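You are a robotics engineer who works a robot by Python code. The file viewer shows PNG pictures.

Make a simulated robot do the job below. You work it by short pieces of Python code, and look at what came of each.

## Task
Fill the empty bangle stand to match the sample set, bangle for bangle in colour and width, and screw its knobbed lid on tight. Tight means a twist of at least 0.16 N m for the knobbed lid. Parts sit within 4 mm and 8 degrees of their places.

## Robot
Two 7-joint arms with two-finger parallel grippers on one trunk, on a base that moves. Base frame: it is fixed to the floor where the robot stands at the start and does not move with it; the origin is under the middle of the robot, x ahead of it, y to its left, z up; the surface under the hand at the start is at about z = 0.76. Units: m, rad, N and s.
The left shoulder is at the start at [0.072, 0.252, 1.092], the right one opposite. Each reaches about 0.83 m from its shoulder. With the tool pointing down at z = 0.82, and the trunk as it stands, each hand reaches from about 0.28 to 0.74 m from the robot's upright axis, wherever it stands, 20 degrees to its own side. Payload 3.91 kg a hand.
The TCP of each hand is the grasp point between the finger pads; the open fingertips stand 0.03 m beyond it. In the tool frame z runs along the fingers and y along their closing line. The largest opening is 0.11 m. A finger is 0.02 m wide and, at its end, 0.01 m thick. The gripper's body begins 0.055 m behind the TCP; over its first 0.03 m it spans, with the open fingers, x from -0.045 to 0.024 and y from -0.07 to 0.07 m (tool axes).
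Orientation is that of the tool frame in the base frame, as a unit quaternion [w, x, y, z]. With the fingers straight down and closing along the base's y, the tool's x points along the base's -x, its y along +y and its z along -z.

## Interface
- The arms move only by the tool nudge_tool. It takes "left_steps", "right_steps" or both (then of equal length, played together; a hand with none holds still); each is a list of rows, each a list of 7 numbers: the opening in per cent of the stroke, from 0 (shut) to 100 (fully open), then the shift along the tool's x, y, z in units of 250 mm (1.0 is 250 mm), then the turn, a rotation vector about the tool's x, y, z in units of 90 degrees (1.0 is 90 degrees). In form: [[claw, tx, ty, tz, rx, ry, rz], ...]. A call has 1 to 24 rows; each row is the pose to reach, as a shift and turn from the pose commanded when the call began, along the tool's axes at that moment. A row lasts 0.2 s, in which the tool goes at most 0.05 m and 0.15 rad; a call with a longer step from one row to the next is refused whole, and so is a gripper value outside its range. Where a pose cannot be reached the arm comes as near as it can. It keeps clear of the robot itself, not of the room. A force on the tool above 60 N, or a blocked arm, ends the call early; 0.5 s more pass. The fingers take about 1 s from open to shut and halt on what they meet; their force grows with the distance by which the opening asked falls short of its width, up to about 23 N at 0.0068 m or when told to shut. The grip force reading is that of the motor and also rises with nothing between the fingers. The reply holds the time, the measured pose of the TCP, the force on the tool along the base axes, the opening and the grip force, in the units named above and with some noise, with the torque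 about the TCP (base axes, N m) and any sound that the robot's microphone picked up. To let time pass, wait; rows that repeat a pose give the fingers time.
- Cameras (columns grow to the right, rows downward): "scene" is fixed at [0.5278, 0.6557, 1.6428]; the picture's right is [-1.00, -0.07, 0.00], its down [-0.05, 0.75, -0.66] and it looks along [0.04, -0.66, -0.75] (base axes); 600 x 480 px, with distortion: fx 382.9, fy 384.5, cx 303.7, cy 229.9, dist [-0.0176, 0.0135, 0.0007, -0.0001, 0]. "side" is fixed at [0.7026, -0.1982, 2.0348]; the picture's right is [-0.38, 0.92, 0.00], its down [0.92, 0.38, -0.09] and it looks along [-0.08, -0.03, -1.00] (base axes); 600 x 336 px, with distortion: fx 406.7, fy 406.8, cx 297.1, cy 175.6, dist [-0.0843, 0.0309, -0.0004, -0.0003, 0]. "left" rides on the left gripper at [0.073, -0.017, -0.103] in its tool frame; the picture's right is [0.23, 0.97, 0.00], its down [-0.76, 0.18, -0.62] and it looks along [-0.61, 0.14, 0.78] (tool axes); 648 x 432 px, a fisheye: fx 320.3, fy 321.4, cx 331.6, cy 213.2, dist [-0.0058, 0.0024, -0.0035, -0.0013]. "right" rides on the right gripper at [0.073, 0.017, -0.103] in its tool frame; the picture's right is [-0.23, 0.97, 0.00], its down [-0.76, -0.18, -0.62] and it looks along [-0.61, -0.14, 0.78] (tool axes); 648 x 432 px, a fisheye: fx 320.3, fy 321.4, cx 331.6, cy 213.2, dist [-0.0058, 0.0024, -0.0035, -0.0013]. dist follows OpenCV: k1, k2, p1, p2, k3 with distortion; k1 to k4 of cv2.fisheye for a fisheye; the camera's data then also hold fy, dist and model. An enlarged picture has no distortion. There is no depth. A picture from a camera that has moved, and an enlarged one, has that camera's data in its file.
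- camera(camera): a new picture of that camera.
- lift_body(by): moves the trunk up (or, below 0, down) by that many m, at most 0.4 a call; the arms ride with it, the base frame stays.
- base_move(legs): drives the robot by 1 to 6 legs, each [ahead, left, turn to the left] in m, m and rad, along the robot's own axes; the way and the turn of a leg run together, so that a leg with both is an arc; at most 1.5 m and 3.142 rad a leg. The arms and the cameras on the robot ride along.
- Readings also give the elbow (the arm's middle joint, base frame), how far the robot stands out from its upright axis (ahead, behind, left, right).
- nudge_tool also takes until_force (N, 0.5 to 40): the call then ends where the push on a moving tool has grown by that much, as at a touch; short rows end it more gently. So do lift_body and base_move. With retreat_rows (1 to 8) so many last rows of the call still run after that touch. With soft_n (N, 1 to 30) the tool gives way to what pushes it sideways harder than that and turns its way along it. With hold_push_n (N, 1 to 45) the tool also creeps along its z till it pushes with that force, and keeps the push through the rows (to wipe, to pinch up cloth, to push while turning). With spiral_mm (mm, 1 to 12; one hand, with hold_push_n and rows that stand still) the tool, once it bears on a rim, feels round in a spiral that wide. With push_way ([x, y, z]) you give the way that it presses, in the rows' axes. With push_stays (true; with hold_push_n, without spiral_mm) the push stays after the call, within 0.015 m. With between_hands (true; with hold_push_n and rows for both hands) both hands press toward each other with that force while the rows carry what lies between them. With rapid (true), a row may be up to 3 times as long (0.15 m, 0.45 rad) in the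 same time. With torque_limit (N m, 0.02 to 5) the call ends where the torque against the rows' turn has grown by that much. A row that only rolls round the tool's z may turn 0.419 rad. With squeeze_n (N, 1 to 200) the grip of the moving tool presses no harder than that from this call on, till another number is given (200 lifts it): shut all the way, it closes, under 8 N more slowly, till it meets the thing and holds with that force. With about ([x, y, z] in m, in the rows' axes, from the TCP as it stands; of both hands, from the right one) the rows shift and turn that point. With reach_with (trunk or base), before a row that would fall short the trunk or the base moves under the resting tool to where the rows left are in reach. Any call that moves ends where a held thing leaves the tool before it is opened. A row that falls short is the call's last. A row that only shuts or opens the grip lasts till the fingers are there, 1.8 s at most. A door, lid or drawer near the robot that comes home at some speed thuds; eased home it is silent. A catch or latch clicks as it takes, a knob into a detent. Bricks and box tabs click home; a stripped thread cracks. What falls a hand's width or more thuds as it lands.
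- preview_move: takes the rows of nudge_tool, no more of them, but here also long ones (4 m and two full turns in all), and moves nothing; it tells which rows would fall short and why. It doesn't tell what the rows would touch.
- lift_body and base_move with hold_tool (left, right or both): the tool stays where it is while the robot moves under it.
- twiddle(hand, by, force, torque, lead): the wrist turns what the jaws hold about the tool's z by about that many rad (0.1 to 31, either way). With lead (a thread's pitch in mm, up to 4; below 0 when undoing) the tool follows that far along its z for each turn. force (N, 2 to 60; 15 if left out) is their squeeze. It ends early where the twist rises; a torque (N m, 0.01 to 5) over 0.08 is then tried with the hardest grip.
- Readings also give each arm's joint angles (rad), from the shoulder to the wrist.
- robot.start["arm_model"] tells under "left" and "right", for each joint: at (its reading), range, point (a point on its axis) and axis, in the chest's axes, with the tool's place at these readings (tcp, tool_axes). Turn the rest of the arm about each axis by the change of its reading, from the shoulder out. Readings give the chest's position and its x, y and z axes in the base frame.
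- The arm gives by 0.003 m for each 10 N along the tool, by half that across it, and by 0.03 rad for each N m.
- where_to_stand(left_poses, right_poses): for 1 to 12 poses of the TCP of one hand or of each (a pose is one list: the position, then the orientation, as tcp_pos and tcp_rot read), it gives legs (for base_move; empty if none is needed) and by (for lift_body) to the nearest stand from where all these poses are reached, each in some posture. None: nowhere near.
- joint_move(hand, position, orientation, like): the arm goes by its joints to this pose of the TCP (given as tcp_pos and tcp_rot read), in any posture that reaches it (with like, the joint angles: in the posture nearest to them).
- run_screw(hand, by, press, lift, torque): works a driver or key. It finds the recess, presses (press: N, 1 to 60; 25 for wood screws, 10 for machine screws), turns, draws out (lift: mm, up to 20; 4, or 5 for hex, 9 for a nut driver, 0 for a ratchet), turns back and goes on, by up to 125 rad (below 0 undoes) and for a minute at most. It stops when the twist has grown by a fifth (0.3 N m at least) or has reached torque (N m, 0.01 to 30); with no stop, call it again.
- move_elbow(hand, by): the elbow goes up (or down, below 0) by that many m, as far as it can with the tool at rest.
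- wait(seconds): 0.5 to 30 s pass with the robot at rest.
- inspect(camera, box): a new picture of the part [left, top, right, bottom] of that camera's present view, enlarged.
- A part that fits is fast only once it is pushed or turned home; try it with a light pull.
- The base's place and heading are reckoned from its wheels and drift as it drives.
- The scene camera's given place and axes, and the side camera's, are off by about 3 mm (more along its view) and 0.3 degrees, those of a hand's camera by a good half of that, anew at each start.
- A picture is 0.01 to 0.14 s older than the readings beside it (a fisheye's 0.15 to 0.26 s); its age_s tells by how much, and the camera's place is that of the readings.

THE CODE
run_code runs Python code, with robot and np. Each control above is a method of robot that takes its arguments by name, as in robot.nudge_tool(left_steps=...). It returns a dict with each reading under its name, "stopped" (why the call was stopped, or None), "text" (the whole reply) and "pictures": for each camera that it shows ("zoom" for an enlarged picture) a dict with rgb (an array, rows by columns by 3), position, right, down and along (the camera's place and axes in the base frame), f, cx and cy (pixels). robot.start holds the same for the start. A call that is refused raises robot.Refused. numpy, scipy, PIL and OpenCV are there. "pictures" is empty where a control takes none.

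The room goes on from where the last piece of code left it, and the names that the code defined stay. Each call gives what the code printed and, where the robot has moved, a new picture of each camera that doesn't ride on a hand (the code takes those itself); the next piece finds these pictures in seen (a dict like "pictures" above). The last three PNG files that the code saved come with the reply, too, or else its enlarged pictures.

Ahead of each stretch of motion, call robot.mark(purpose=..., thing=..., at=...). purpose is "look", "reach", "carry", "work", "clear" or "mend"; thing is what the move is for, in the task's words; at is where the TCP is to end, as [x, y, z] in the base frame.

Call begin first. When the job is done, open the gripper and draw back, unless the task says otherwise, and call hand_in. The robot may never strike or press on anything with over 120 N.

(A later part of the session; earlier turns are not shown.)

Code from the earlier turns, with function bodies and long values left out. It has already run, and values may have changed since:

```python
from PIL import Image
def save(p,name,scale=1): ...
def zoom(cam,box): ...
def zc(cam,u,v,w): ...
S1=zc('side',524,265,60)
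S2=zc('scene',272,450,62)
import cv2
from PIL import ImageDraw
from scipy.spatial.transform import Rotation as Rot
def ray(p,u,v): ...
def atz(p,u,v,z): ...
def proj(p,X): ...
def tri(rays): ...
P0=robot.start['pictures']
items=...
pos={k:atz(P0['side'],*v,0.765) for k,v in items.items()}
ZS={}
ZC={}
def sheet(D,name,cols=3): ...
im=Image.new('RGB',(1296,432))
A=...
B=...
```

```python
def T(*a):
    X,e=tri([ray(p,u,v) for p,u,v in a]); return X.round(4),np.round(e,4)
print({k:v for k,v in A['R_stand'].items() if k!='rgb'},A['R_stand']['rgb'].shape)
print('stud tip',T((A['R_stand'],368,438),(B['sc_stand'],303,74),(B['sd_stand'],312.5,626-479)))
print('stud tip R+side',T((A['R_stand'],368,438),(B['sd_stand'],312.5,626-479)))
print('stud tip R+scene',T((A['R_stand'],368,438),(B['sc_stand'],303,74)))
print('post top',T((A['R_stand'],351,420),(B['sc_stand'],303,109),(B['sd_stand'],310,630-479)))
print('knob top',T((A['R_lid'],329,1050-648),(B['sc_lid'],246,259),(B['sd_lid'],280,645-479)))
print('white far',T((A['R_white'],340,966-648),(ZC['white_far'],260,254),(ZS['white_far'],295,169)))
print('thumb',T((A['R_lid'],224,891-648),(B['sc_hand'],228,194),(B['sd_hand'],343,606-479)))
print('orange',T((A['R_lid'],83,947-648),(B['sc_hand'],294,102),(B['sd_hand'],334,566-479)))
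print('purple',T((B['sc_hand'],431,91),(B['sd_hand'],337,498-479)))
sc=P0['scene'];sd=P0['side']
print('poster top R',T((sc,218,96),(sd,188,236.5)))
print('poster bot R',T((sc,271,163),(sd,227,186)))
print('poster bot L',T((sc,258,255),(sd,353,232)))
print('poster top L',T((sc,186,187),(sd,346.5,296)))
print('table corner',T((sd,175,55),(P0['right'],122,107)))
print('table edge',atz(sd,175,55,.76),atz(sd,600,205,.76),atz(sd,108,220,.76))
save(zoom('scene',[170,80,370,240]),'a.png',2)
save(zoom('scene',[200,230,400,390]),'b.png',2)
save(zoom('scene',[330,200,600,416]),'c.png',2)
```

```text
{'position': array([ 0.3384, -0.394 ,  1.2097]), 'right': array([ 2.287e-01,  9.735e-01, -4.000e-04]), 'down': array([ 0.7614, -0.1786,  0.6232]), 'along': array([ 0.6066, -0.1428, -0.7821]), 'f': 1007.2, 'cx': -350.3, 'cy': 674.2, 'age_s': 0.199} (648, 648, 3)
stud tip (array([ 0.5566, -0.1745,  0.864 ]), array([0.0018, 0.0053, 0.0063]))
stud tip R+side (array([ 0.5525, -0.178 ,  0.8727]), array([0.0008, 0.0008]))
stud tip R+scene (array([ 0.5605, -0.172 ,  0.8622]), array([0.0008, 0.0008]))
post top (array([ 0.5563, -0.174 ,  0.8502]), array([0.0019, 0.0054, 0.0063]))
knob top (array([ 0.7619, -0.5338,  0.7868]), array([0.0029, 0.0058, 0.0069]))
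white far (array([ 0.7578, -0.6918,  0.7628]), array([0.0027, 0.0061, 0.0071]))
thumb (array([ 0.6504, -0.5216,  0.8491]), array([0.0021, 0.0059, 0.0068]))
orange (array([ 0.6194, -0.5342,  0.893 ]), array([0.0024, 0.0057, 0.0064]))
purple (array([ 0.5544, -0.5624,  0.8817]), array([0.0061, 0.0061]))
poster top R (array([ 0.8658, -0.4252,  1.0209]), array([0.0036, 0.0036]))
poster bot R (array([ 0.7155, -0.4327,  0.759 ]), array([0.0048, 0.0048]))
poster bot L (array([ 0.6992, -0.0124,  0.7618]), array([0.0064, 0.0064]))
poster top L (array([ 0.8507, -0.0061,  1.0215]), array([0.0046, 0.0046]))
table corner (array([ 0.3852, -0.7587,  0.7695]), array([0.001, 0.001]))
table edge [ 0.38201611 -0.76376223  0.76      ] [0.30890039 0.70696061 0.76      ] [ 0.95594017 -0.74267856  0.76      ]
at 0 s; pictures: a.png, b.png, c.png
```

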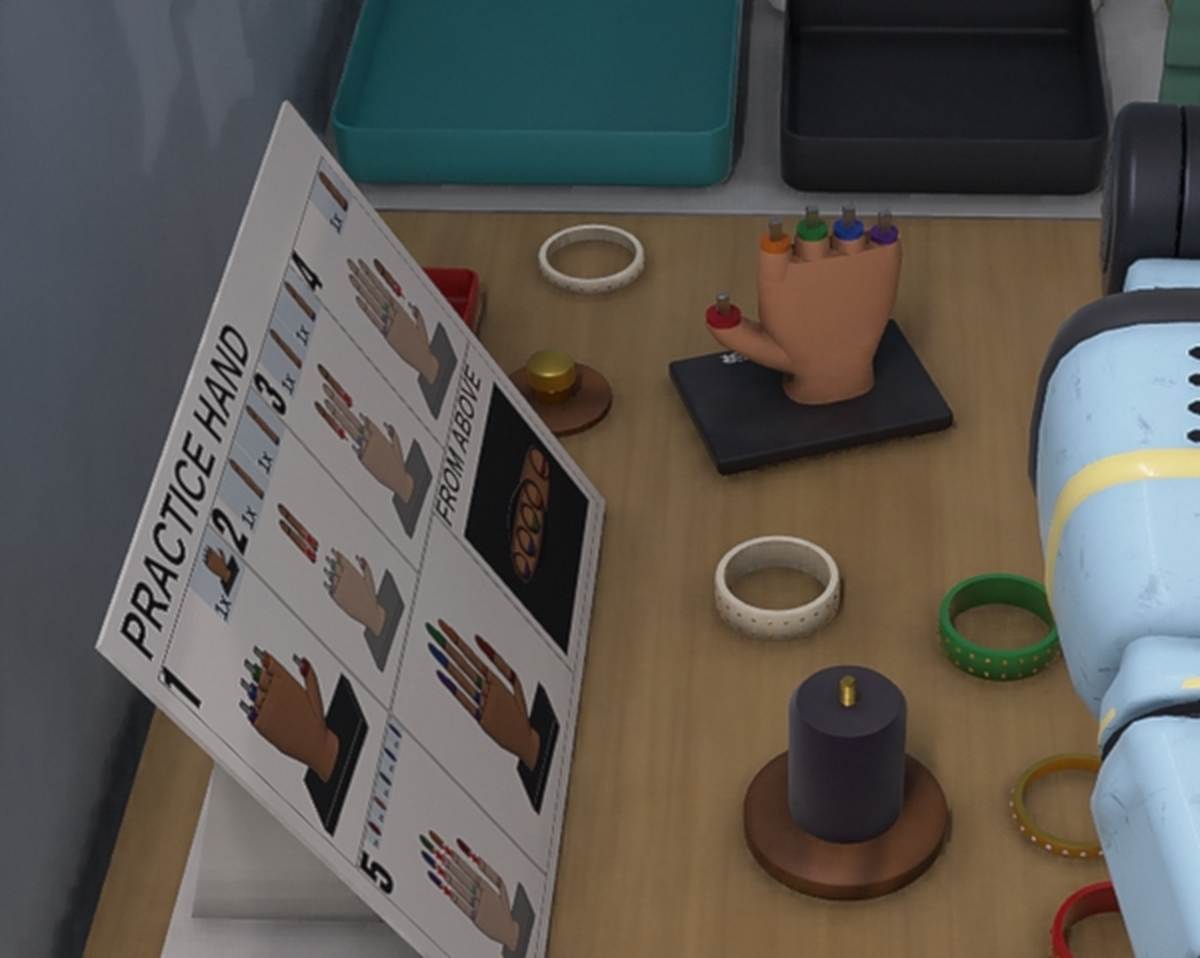

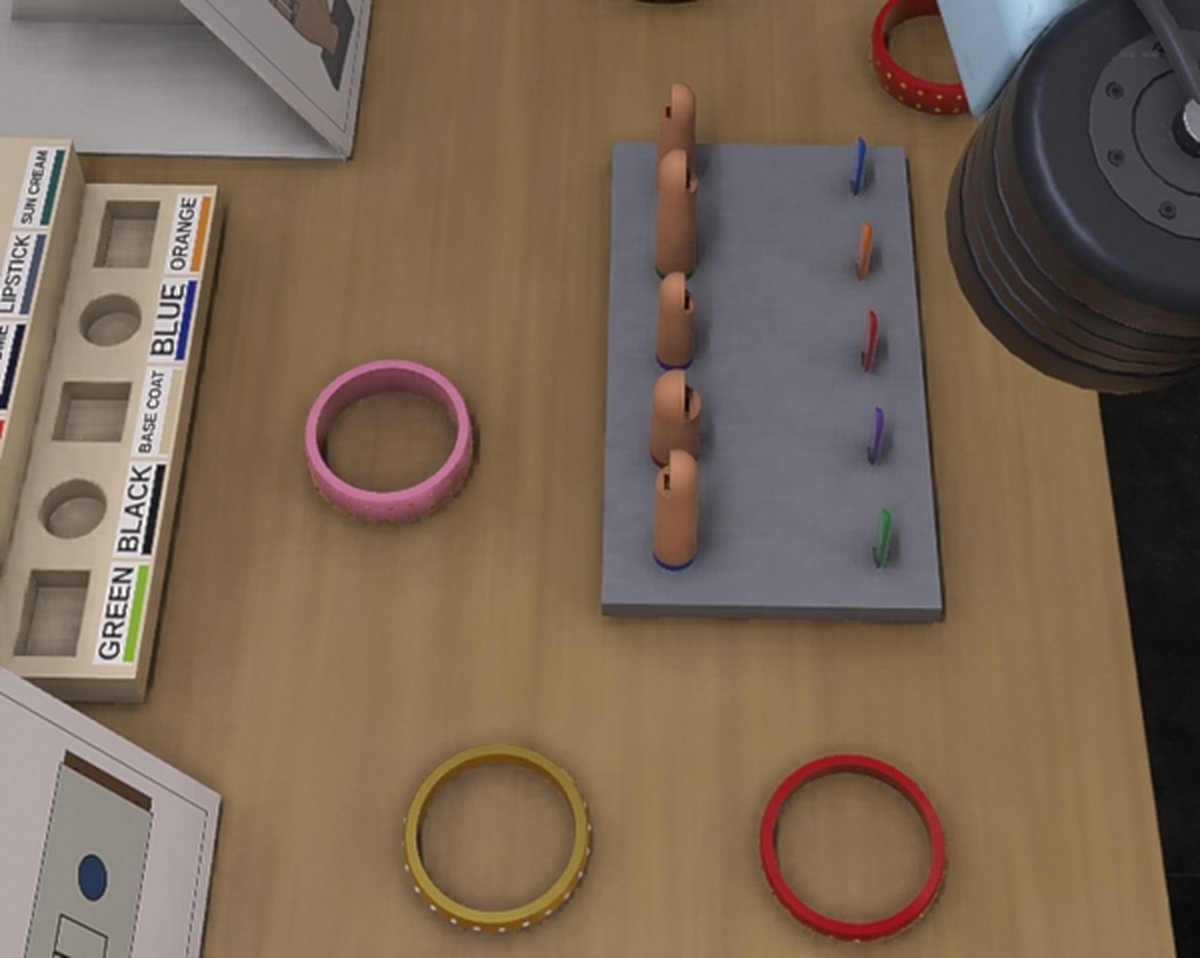

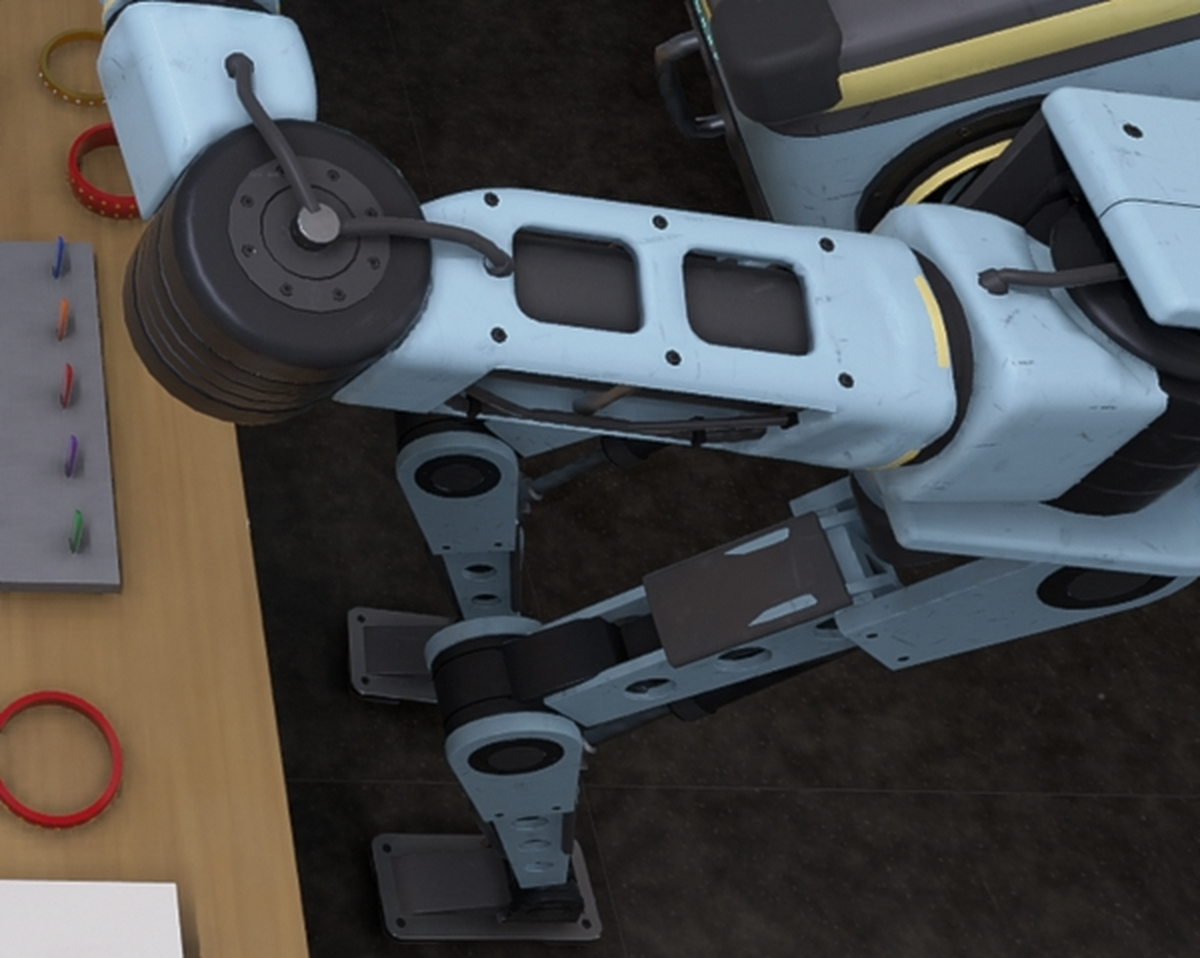

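```python
from scipy import ndimage as ndi, optimize as opt
def circ(x,y,z,r,n=120,a0=0,a1=360):
    t=np.radians(np.linspace(a0,a1,n,endpoint=False)); return np.c_[x+r*np.cos(t),y+r*np.sin(t),np.full(n,z)]
def samp(img,uv):
    return np.stack([ndi.map_coordinates(img[...,c],[uv[:,1],uv[:,0]],order=1,mode='nearest') for c in range(3)],1)
def sm(p,s):
    return ndi.gaussian_filter(p['rgb'].astype(float),(s,s,0))
def escore(p,img,x,y,z,r,d,a0=0,a1=360,cap=40):
    a=samp(img,proj(p,circ(x,y,z,r-d,90,a0,a1)));b=samp(img,proj(p,circ(x,y,z,r+d,90,a0,a1)))
    g=np.linalg.norm(a-b,axis=1); return np.sqrt(g+1).mean()
def fitc(p,x,y,z,r,rng=0.0,d=0.0004,fixr=False,a0=0,a1=360,r2=None):
    def sc_(img,x,y,r,d):
        s=escore(p,img,x,y,z,r,d,a0,a1)
        if r2: s+=0.5*escore(p,img,x,y,z,r+r2,d,a0,a1)
        return s
    if rng>0:
        img=sm(p,1.5);best=(-1,)
        g=np.arange(-rng,rng+1e-9,0.0008)
        for dx in g:
            for dy in g:
                s=sc_(img,x+dx,y+dy,r,0.0007)
                if s>best[0]:best=(s,x+dx,y+dy)
        x,y=best[1:]
    img=sm(p,0.8)
    f=lambda q:-escore(p,img,x+q[0]*1e-3,y+q[1]*1e-3,z,r+(0 if fixr else q[2]*1e-3),d,a0,a1)
    res=opt.minimize(f,[0,0,0],method='Nelder-Mead',options=dict(initial_simplex=np.r_[np.zeros((1,3)),np.eye(3)*0.4],xatol=0.01,fatol=1e-4))
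    q=res.x*1e-3
    return np.array([x+q[0],y+q[1],z,r+(0 if fixr else q[2])]),-res.fun
def over(p,cs,pts=()):
    im=p['rgb'].astype('uint8').copy()
    for c in cs:
        for u,v in proj(p,circ(*c,n=60)):
            if 0<=u<im.shape[1] and 0<=v<im.shape[0]: cv2.circle(im,(int(round(u)),int(round(v))),1,(0,255,255),-1)
    for X in pts:
        u,v=proj(p,X)[0]; cv2.drawMarker(im,(int(round(u)),int(round(v))),(255,0,255),cv2.MARKER_CROSS,12,1)
    q=dict(p);q['rgb']=im;return q
a=atz(ZS['gold_L'],213,165,.768);b=atz(ZS['gold_L'],376,165,.768);print('ID',np.linalg.norm(a-b))
a=atz(ZS['gold_L'],202,165,.768);b=atz(ZS['gold_L'],387,165,.768);print('OD top',np.linalg.norm(a-b))
wide={'white_mid','green_R','red_R','pink'}
H={k:(0.018 if k in wide else 0.008) for k in items}
c,s=fitc(ZS['gold_L'],*pos['gold_L'][:2],.768,.030,rng=.005,r2=.004);print(c,s)
c,s=fitc(ZC['gold_L'],*atz(ZC['gold_L'],250,246,.768)[:2],.768,.030,rng=.003,r2=.004);print(c,s)
ZL={};ZR={}
for k in ['white_mid','green_R','gold_R','red_R','pink','red_L']:
    u=proj(P0['left'],pos[k]+[.006,0,0])[0];w=90 if k in('gold_R','red_R') else 80
    ZL[k]=zoom('left',[u[0]-w/2,max(0,u[1]-w/2),u[0]+w/2,max(0,u[1]-w/2)+w])
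for k in ['white_far','white_mid','green_R','gold_R','red_R','pink']:
    u=proj(P0['right'],pos[k]+[.006,0,0])[0];w=70 if k!='pink' else 46
    ZR[k]=zoom('right',[u[0]-w/2,max(0,u[1]-w/2),u[0]+w/2,max(0,u[1]-w/2)+w])
sheet(ZL,'a.png');sheet(ZR,'b.png')
```

```text
ID 0.061660026455324014
OD top 0.06998223861493807
[0.59078125 0.31316748 0.768      0.03089947] 10.407146972680954
[0.59945718 0.31765198 0.768      0.03083907] 7.57672281233238
at 0 s; pictures: a.png, b.png
```

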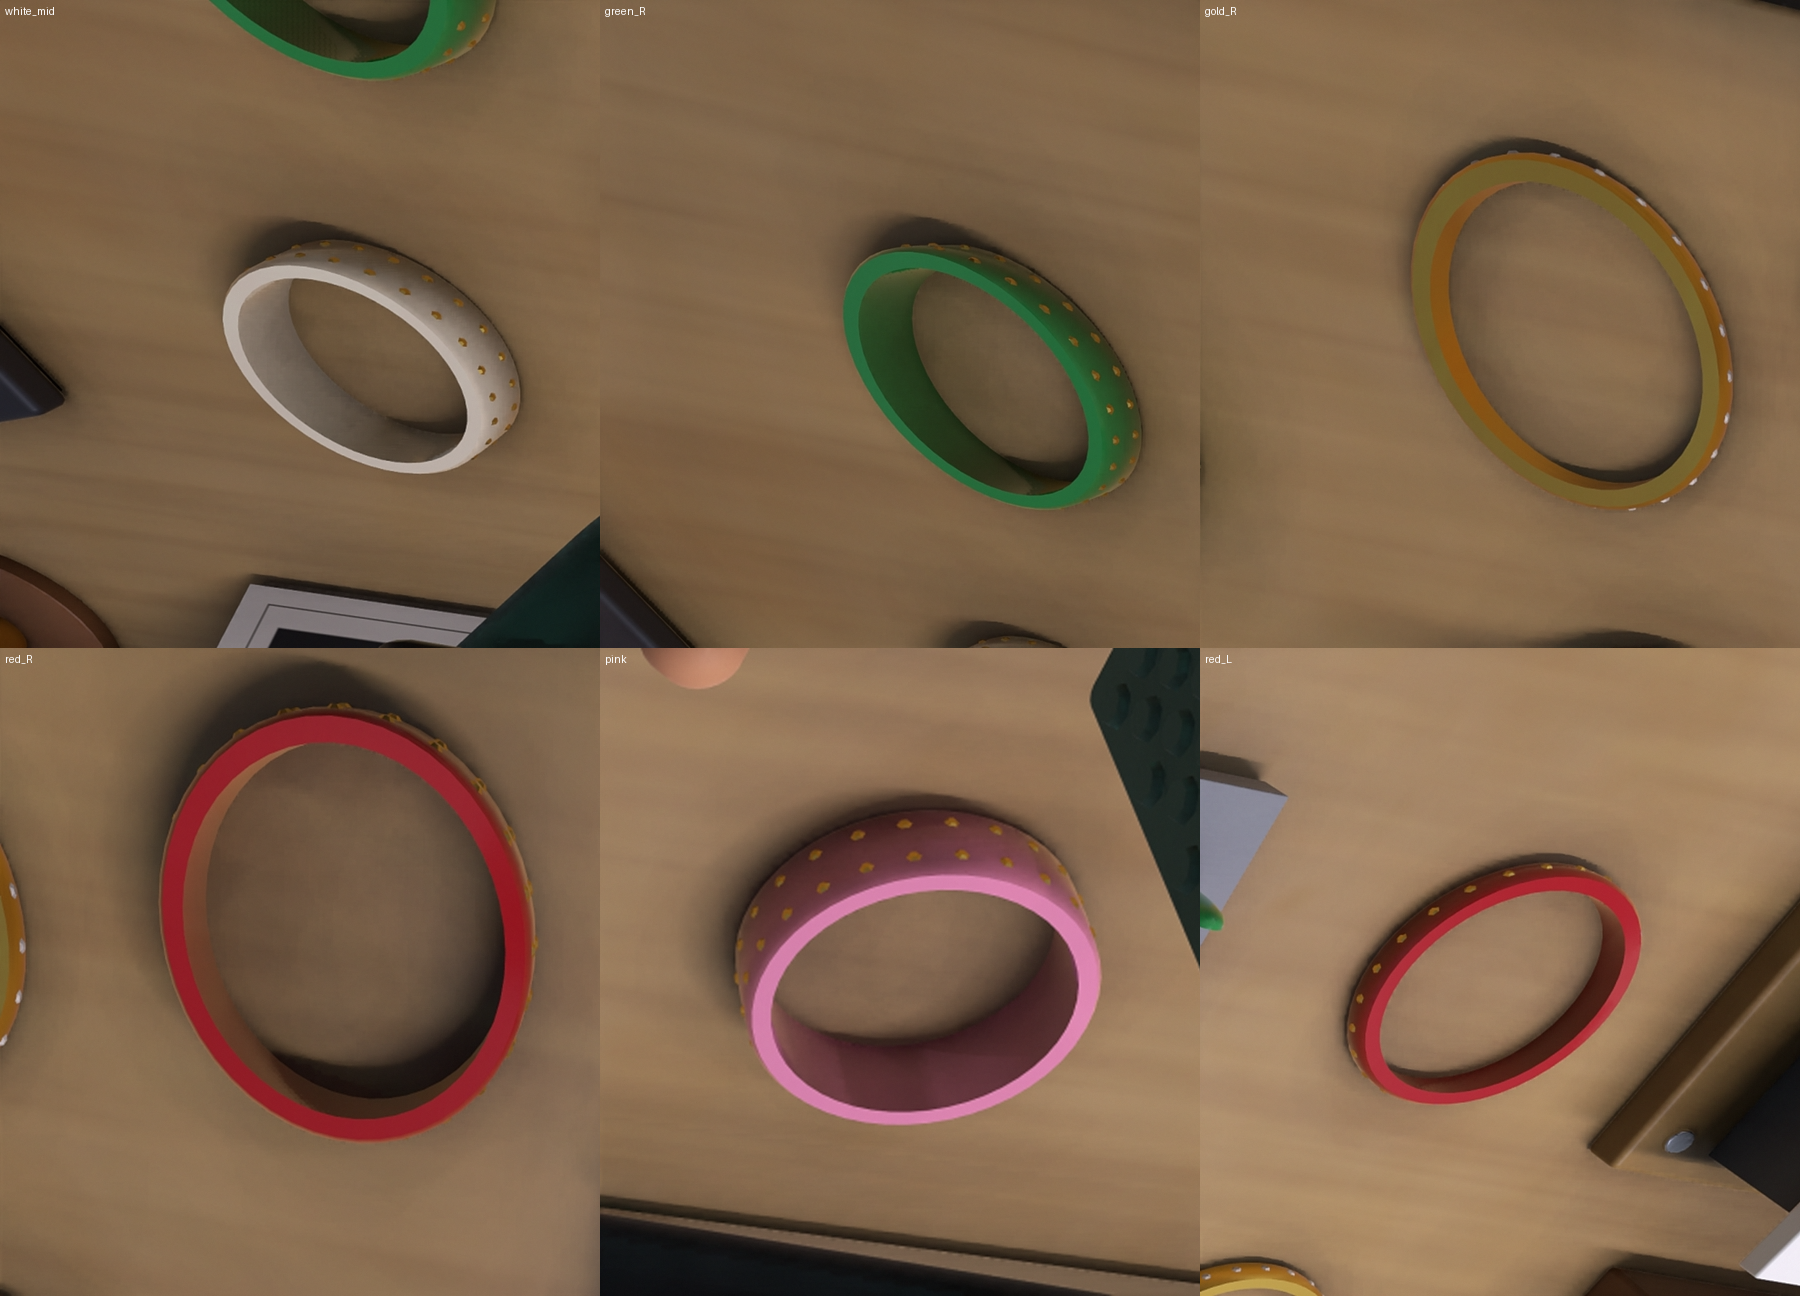

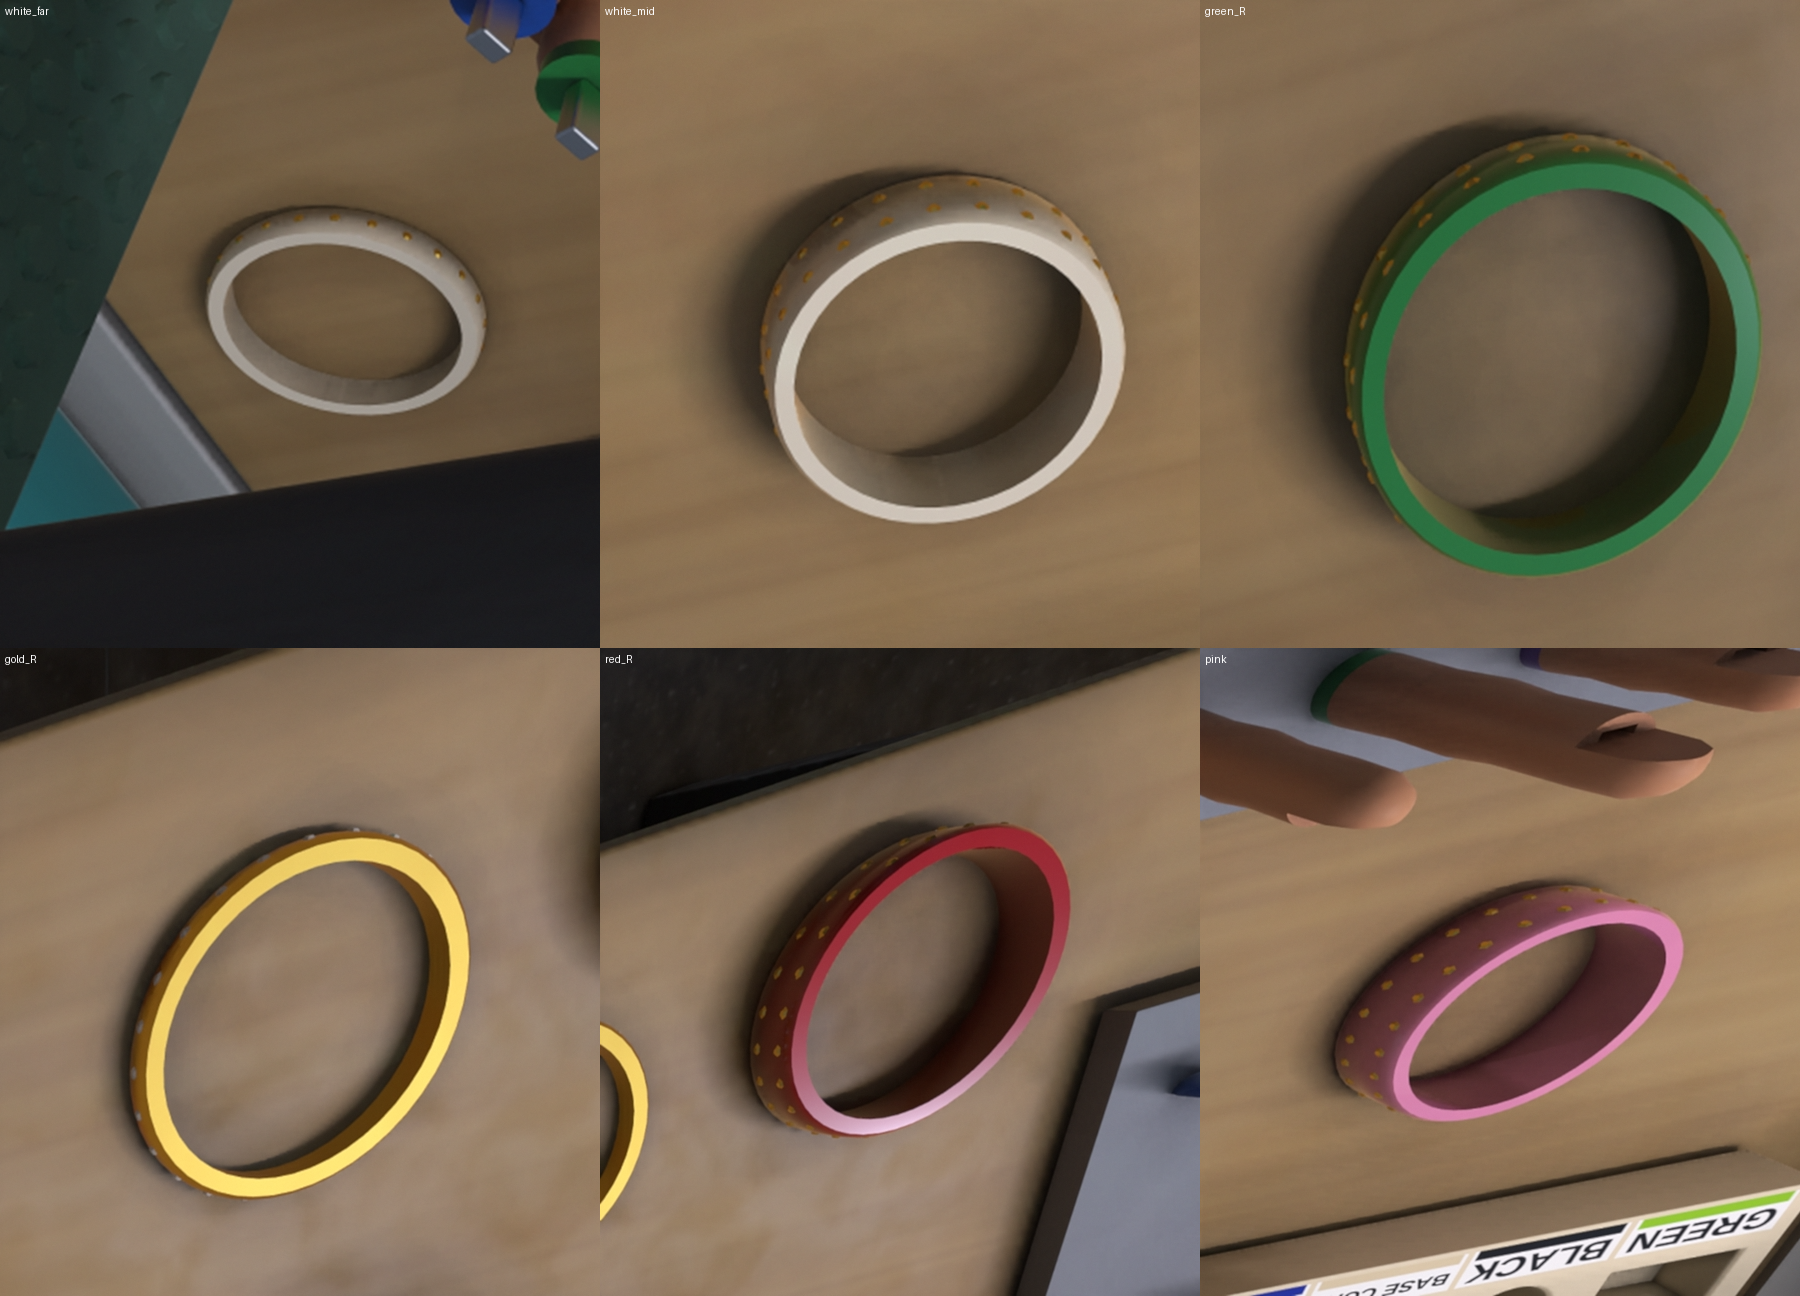

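```python
def proj(p,X):
    X=np.atleast_2d(np.array(X,float))
    Rm=np.array([p['right'],p['down'],p['along']])
    c=np.linalg.solve(Rm.T,(X-p['position']).T).T
    if p.get('dist') is None:
        return np.c_[p['f']*c[:,0]/c[:,2]+p['cx'],p.get('fy',p['f'])*c[:,1]/c[:,2]+p['cy']]
    K=np.array([[p['f'],0,p['cx']],[0,p.get('fy',p['f']),p['cy']],[0,0,1.]])
    c=np.ascontiguousarray(c.reshape(-1,1,3))
    if p.get('model')=='fisheye':
        return cv2.fisheye.projectPoints(c,np.zeros(3),np.zeros(3),K,np.array(p['dist'],float))[0].reshape(-1,2)
    return cv2.projectPoints(c,np.zeros(3),np.zeros(3),K,np.array(p['dist'],float))[0].reshape(-1,2)
H={k:(0.020 if k in wide else 0.010) for k in items}
FIT={};OV={}
for cam,D,off in (('side',ZS,(0,0)),('scene',ZC,(.011,.003)),('left',ZL,(.006,0)),('right',ZR,(.006,0))):
    OV[cam]={}
    for k,p in D.items():
        z=.757+H[k]
        x,y=atz(P0['side'],*items[k],z-H[k]/2)[:2]+off
        c,s=fitc(p,x,y,z,.0309,rng=.008,r2=.004)
        FIT[cam,k]=(p,c);OV[cam][k]=over(p,[c]);print(cam,k,(c*1000).round(2),round(s,1))
sheet(OV['scene'],'a.png',4);sheet({**{'L'+k:v for k,v in OV['left'].items()},**OV['right']},'b.png',4);sheet(OV['side'],'c.png')
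```

```text
side white_far [ 750.6  -692.43  767.     30.98] 10.1
side white_mid [ 599.13 -354.66  777.     30.99] 11.0
side green_R [ 469.08 -330.07  777.     31.08] 6.7
side gold_R [ 426.12 -196.88  767.     30.99] 7.1
side red_R [406.91 -94.96 777.    31.02] 6.1
side pink [654.33 146.37 777.    30.99] 10.6
side gold_L [590.7  313.57 767.    30.92] 10.4
side red_L [452.95 308.97 767.    30.99] 6.8
side green_L [592.94 619.95 767.    30.93] 6.2
scene white_far [ 761.59 -679.98  767.     30.67] 7.8
scene white_mid [ 610.26 -347.58  777.     30.76] 9.2
scene green_R [ 481.05 -323.24  777.     30.76] 5.6
scene gold_R [ 438.11 -190.33  767.     30.59] 3.6
scene red_R [417.89 -90.25 777.    31.02] 4.4
scene pink [663.71 149.71 777.    30.86] 10.6
scene gold_L [599.54 317.26 767.    30.88] 7.6
scene red_L [462.16 312.16 767.    30.87] 7.7
left white_mid [ 604.46 -355.28  777.     31.19] 10.6
left green_R [ 473.54 -330.72  777.     31.28] 6.6
left gold_R [ 429.79 -196.07  767.     31.17] 5.8
left red_R [410.58 -93.73 777.    31.25] 8.1
left pink [659.39 149.39 777.    31.14] 11.9
left red_L [456.14 312.75 767.    31.16] 8.2
right white_far [ 758.7  -691.66  767.     31.18] 9.3
right white_mid [ 608.02 -351.28  777.     31.3 ] 12.9
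right green_R [ 476.86 -326.2   777.     31.34] 8.5
right gold_R [ 433.35 -192.26  767.     31.19] 13.7
right red_R [414.38 -88.66 777.    31.31] 9.5
right pink [665.44 155.54 777.    31.36] 10.9
at 0 s; pictures: c.png
```

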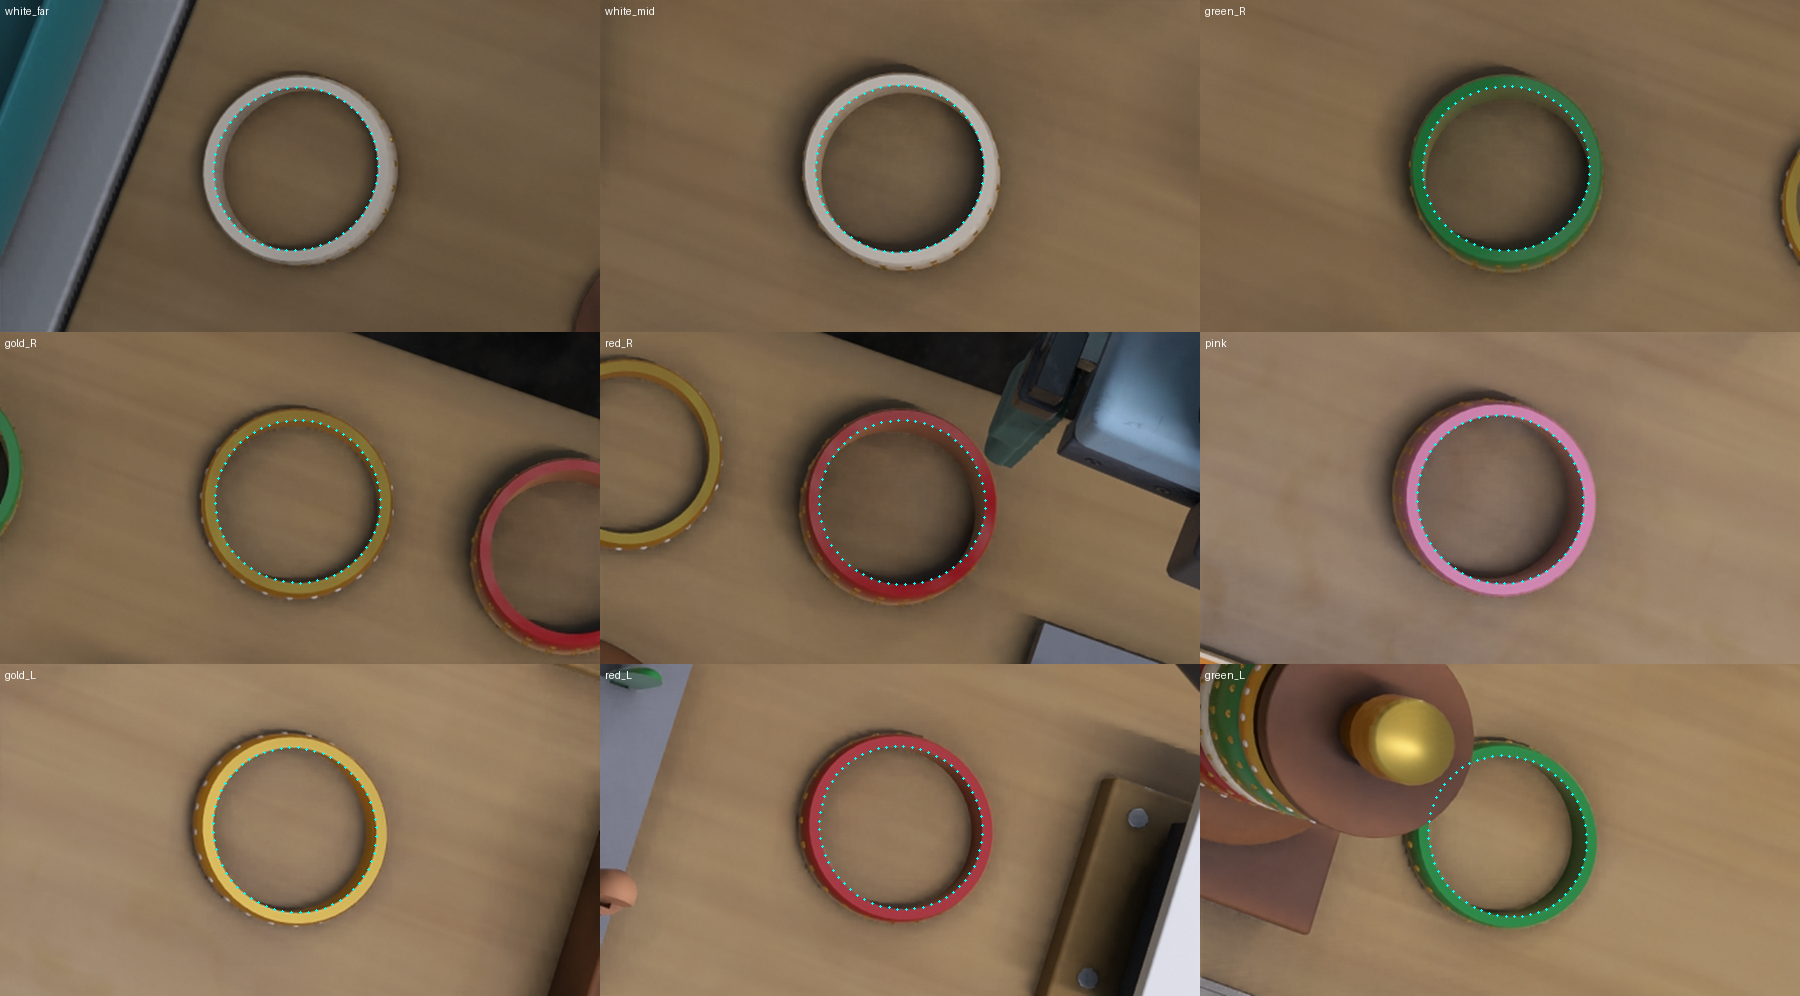

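```python
for cam,p,uv in (('side',B['sd_stand'],(310,151)),('scene',B['sc_stand'],(303,109)),('right',A['R_stand'],(351,420))):
    c,s=fitc(p,*atz(p,*uv,.85),.0265,rng=.002);FIT[cam,'post']=(p,c);print(cam,c*1000,s)
for cam,p,uv in (('side',B['sd_lid'],(298,169)),('right',A['R_lid'],(334,980-648))):
    c,s=fitc(p,*atz(p,*uv,.764),.037,rng=.002);FIT[cam,'lid']=(p,c);print(cam,c*1000,s)
sheet({str(k):over(v[0],[v[1]]) for k,v in FIT.items() if k[1] in('post','lid')},'a.png')
skip={('scene','gold_R'),('scene','red_R'),('side','green_L'),('side','lid'),('right','lid')}
obs=[(k[0],k[1],v[0],v[1]) for k,v in FIT.items() if k not in skip]
names=sorted({o[1] for o in obs});cams=['side','scene','left','right']
def unpack(q):
    C={c:q[6*i:6*i+6] for i,c in enumerate(cams)};o=24
    XY={n:q[o+2*i:o+2*i+2] for i,n in enumerate(names)};o+=2*len(names)
    return C,XY,q[o:]
def resid(q):
    C,XY,(zn,zw,zp,r,rp)=unpack(q);R=[]
    for cam,n,p,c in obs:
        z=zp if n=='post' else zw if n in wide else zn
        o=np.array(p['position']);d=c[:3]-o
        d2=Rot.from_rotvec(C[cam][3:]).apply(d);o2=o+C[cam][:3]
        s=(z-o2[2])/d2[2];X=o2+s*d2
        R+=list((X[:2]-XY[n])/0.0002)+[(c[3]*s-(rp if n=='post' else r))/0.0001]
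    for c in cams:
        k=1 if c in('side','scene') else .55
        R+=list(C[c][:3]/(.003*k))+list(C[c][3:]/(np.radians(.3)*k))
    return np.array(R)
q0=np.r_[np.zeros(24),np.concatenate([FIT['side',n][1][:2] for n in names]),.767,.777,.85,.031,.0265]
res=opt.least_squares(resid,q0,x_scale=1e-3,loss='soft_l1')
C,XY,rest=unpack(res.x);sd_=np.sqrt(np.diag(np.linalg.inv(res.jac.T@res.jac)))
for c in cams: print(c,(C[c][:3]*1000).round(1),np.degrees(C[c][3:]).round(2))
for n in names: print(n,(XY[n]*1000).round(1),(unpack(sd_)[1][n]*1000).round(1))
print(rest*1000,sd_[-5:]*1000);print(res.fun[:-24].reshape(-1,3).round(1).T)
```

```text
side [ 550.78833935 -177.26374371  850.           26.04105168] 4.074781954108998
scene [ 561.05407586 -170.66875937  850.           25.82714859] 5.328819267680926
right [ 558.7467297  -172.62586652  850.           26.28014609] 6.7795925897653495
side [ 754.52102959 -536.09327938  764.           37.1762789 ] 3.8095211352688865
right [ 763.82225998 -534.08392341  764.           37.24081686] 4.525459331404568
side [ 0.4 -0.8 -0.8] [ 0.13 -0.13 -0.02]
scene [-1.3  0.4  2.1] [-0.22  0.15 -0.22]
left [ 0.9 -0.3  0.3] [ 0.04 -0.13 -0.04]
right [-0.6  0.4 -0.6] [-0.08  0.09  0.11]
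gold_L [594.5 314.3] [1.6 1.6]
gold_R [ 430.7 -194.6] [1.3 1.1]
green_R [ 473.6 -327.1] [1.3 1.2]
pink [657.9 147.1] [1.5 1.4]
post [ 554.5 -175.3] [1.3 1.1]
red_L [457.2 309.6] [1.5 1.5]
red_R [411.6 -93.2] [1.3 1.1]
white_far [ 753.5 -687.9] [1.8 2. ]
white_mid [ 602.9 -351.6] [1.4 1.3]
[770.98835928 782.05977709 853.43489028  30.84578216  25.92154672] [1.73958026 1.72149522 1.59077382 0.07756863 0.08698126]
[[ 0.  -0.1 -0.1 -0.3  0.5 -0.1 -0.   0.1  0.  -0.3  0.1 -0.1  0.  -0.1
   0.2 -0.2  0.2 -0.2 -0.1  0.  -0.1  0.2  0.2  0.1 -0.3  0.3  0.1  0.3
  -0.4]
 [-0.   0.  -0.   0.2 -0.2  0.3 -0.2 -0.  -0.  -0.1  0.1 -0.1  0.2  0.
  -0.   0.1 -0.1  0.1 -0.1  0.   0.1  0.  -0.1 -0.1  0.  -0.1 -0.  -0.1
   0.1]
 [-0.1 -0.2  0.7  0.1  0.2  0.1 -0.2  0.4 -0.8 -0.6 -0.5 -0.3  0.   0.1
  -0.4  0.3  0.2  0.  -0.5  0.4 -0.   0.1  0.6 -0.1  0.1  0.1  0.2 -0.4
   0.2]]
at 0 s; pictures: a.png
```

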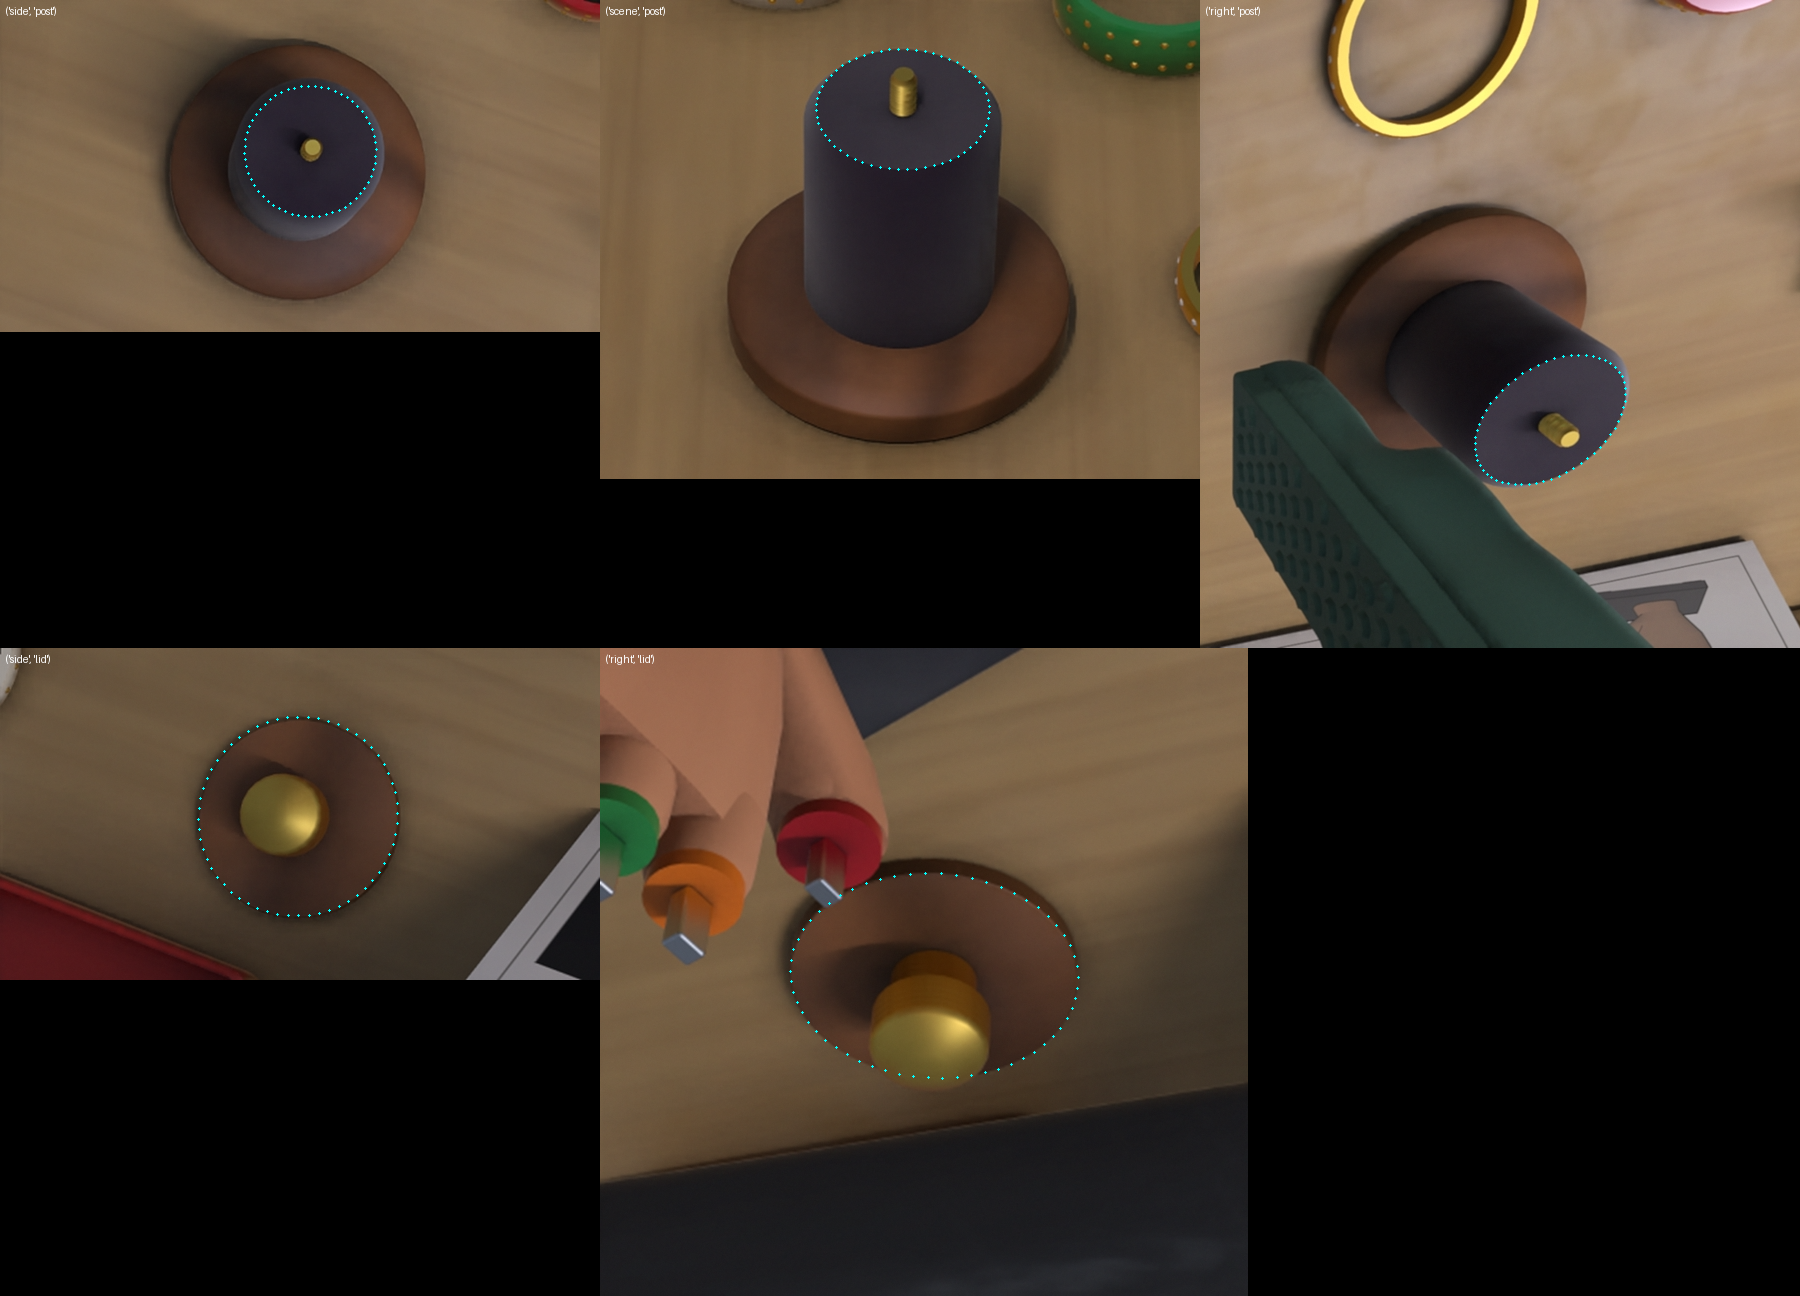

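```python
def corr(p,cam):
    q=dict(p);Rc=Rot.from_rotvec(C[cam][3:])
    q['position']=np.array(p['position'])+C[cam][:3]
    for k in('right','down','along'):q[k]=Rc.apply(np.array(p[k]))
    return q
def fit_zr(p,x,y,z,r,a0,a1,fixr=False,zr=.004):
    img=sm(p,.8);best=(-1,)
    for dz in np.arange(-zr,zr,.0002):
        for dr in ([0] if fixr else np.arange(-.002,.002,.0002)):
            s=escore(p,img,x,y,z+dz,r+dr,.0004,a0,a1)
            if s>best[0]:best=(s,z+dz,r+dr)
    return np.array([x,y,best[1],best[2]])
ps=corr(B['sc_stand'],'scene');px,py=XY['post']
cs=[fit_zr(ps,px,py,.776,.0295,0,180),fit_zr(ps,px,py,.775,.053,-50,230),fit_zr(ps,px,py,.762,.0535,20,160)]
print(np.array(cs)*1000)
pw=corr(ZC['white_mid'],'scene');c1=fit_zr(pw,*XY['white_mid'],.762,.03085,225,315,True);print(c1)
pg=corr(ZR['gold_R'],'right');c2=fit_zr(pg,*XY['gold_R'],.762,.03085,10,120,True);print(c2)
print('stud',T((corr(A['R_stand'],'right'),369,438.5),(ps,303,74),(corr(B['sd_stand'],'side'),312.5,147)))
pl=corr(B['sc_lid'],'scene');pr=corr(A['R_lid'],'right');pd=corr(B['sd_lid'],'side')
lidc=T((pd,*proj(B['sd_lid'],FIT['side','lid'][1][:3])[0]),(pr,*proj(A['R_lid'],FIT['right','lid'][1][:3])[0]));print('lid',lidc)
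lx,ly,lz=lidc[0]
LC=[(lx,ly,.762,.037),(lx,ly,lz,.037),(lx,ly,.792,.015),(lx,ly,.780,.015),(lx,ly,lz,.011)]
sheet({'a':over(ps,cs),'b':over(corr(A['R_stand'],'right'),cs),'c':over(pw,[c1]),'d':over(pl,LC),'e':over(pr,LC),'f':over(pd,LC)},'a.png')
sc=corr(P0['scene'],'scene');sd=corr(P0['side'],'side')
print('right toe',atz(sd,357,108,.03),atz(sc,409,348,.03),'left toe',atz(sc,415,400,.03))
print('right knee',T((sd,381,60),(sc,421,305)))
print('table edge',atz(sd,175,55,.762),atz(sd,340,116,.762),atz(sc,408,478,.762),'grey',atz(sd,197,0,.762))
Qd=[0,0,1,0]
r=robot.where_to_stand(left_poses=[[px,py,.81]+Qd,[px,py,.92]+Qd,[.4116,-.093,.795]+Qd],right_poses=[[.7535,-.688,.793]+Qd,[.7535,-.688,.95]+Qd,[lx,ly,.80]+Qd,[px,py,.83]+Qd,[px,py,.93]+Qd,[.4736,-.327,.795]+Qd]);print(r['text'])
r=robot.where_to_stand(left_poses=[[px,py,.81]+Qd,[px,py,.92]+Qd,[.5945,.314,.793]+Qd]);print(r['text'])
```

```text
[[ 554.46157039 -175.28194229  779.8          29.7       ]
 [ 554.46157039 -175.28194229  774.8          53.6       ]
 [ 554.46157039 -175.28194229  762.4          53.5       ]]
[ 0.60289735 -0.35164571  0.7622      0.03085   ]
[ 0.43066679 -0.19462719  0.762       0.03085   ]
stud (array([ 0.5545, -0.1753,  0.8673]), array([0.0001, 0.0001, 0.0001]))
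lid (array([ 0.7575, -0.532 ,  0.7687]), array([0.0002, 0.0002]))
right toe [ 0.10919182 -0.11435879  0.03      ] [ 0.10182763 -0.10526253  0.03      ] left toe [0.10326642 0.11638573 0.03      ]
right knee (array([ 0.0789, -0.1042,  0.4413]), array([0.0672, 0.0672]))
table edge [ 0.38637507 -0.75926701  0.762     ] [ 0.37132347 -0.18593753  0.762     ] [0.3275639  0.51024229 0.762     ] grey [ 0.18490449 -0.77089097  0.762     ]
legs: [[0.225, -0.225, 0.0], [0.0, 0.0, 0.262]]
by: 0.1
legs: [[0.075, -0.15, 0.0]]
by: 0.0
at 0 s; pictures: scene, side, a.png
```

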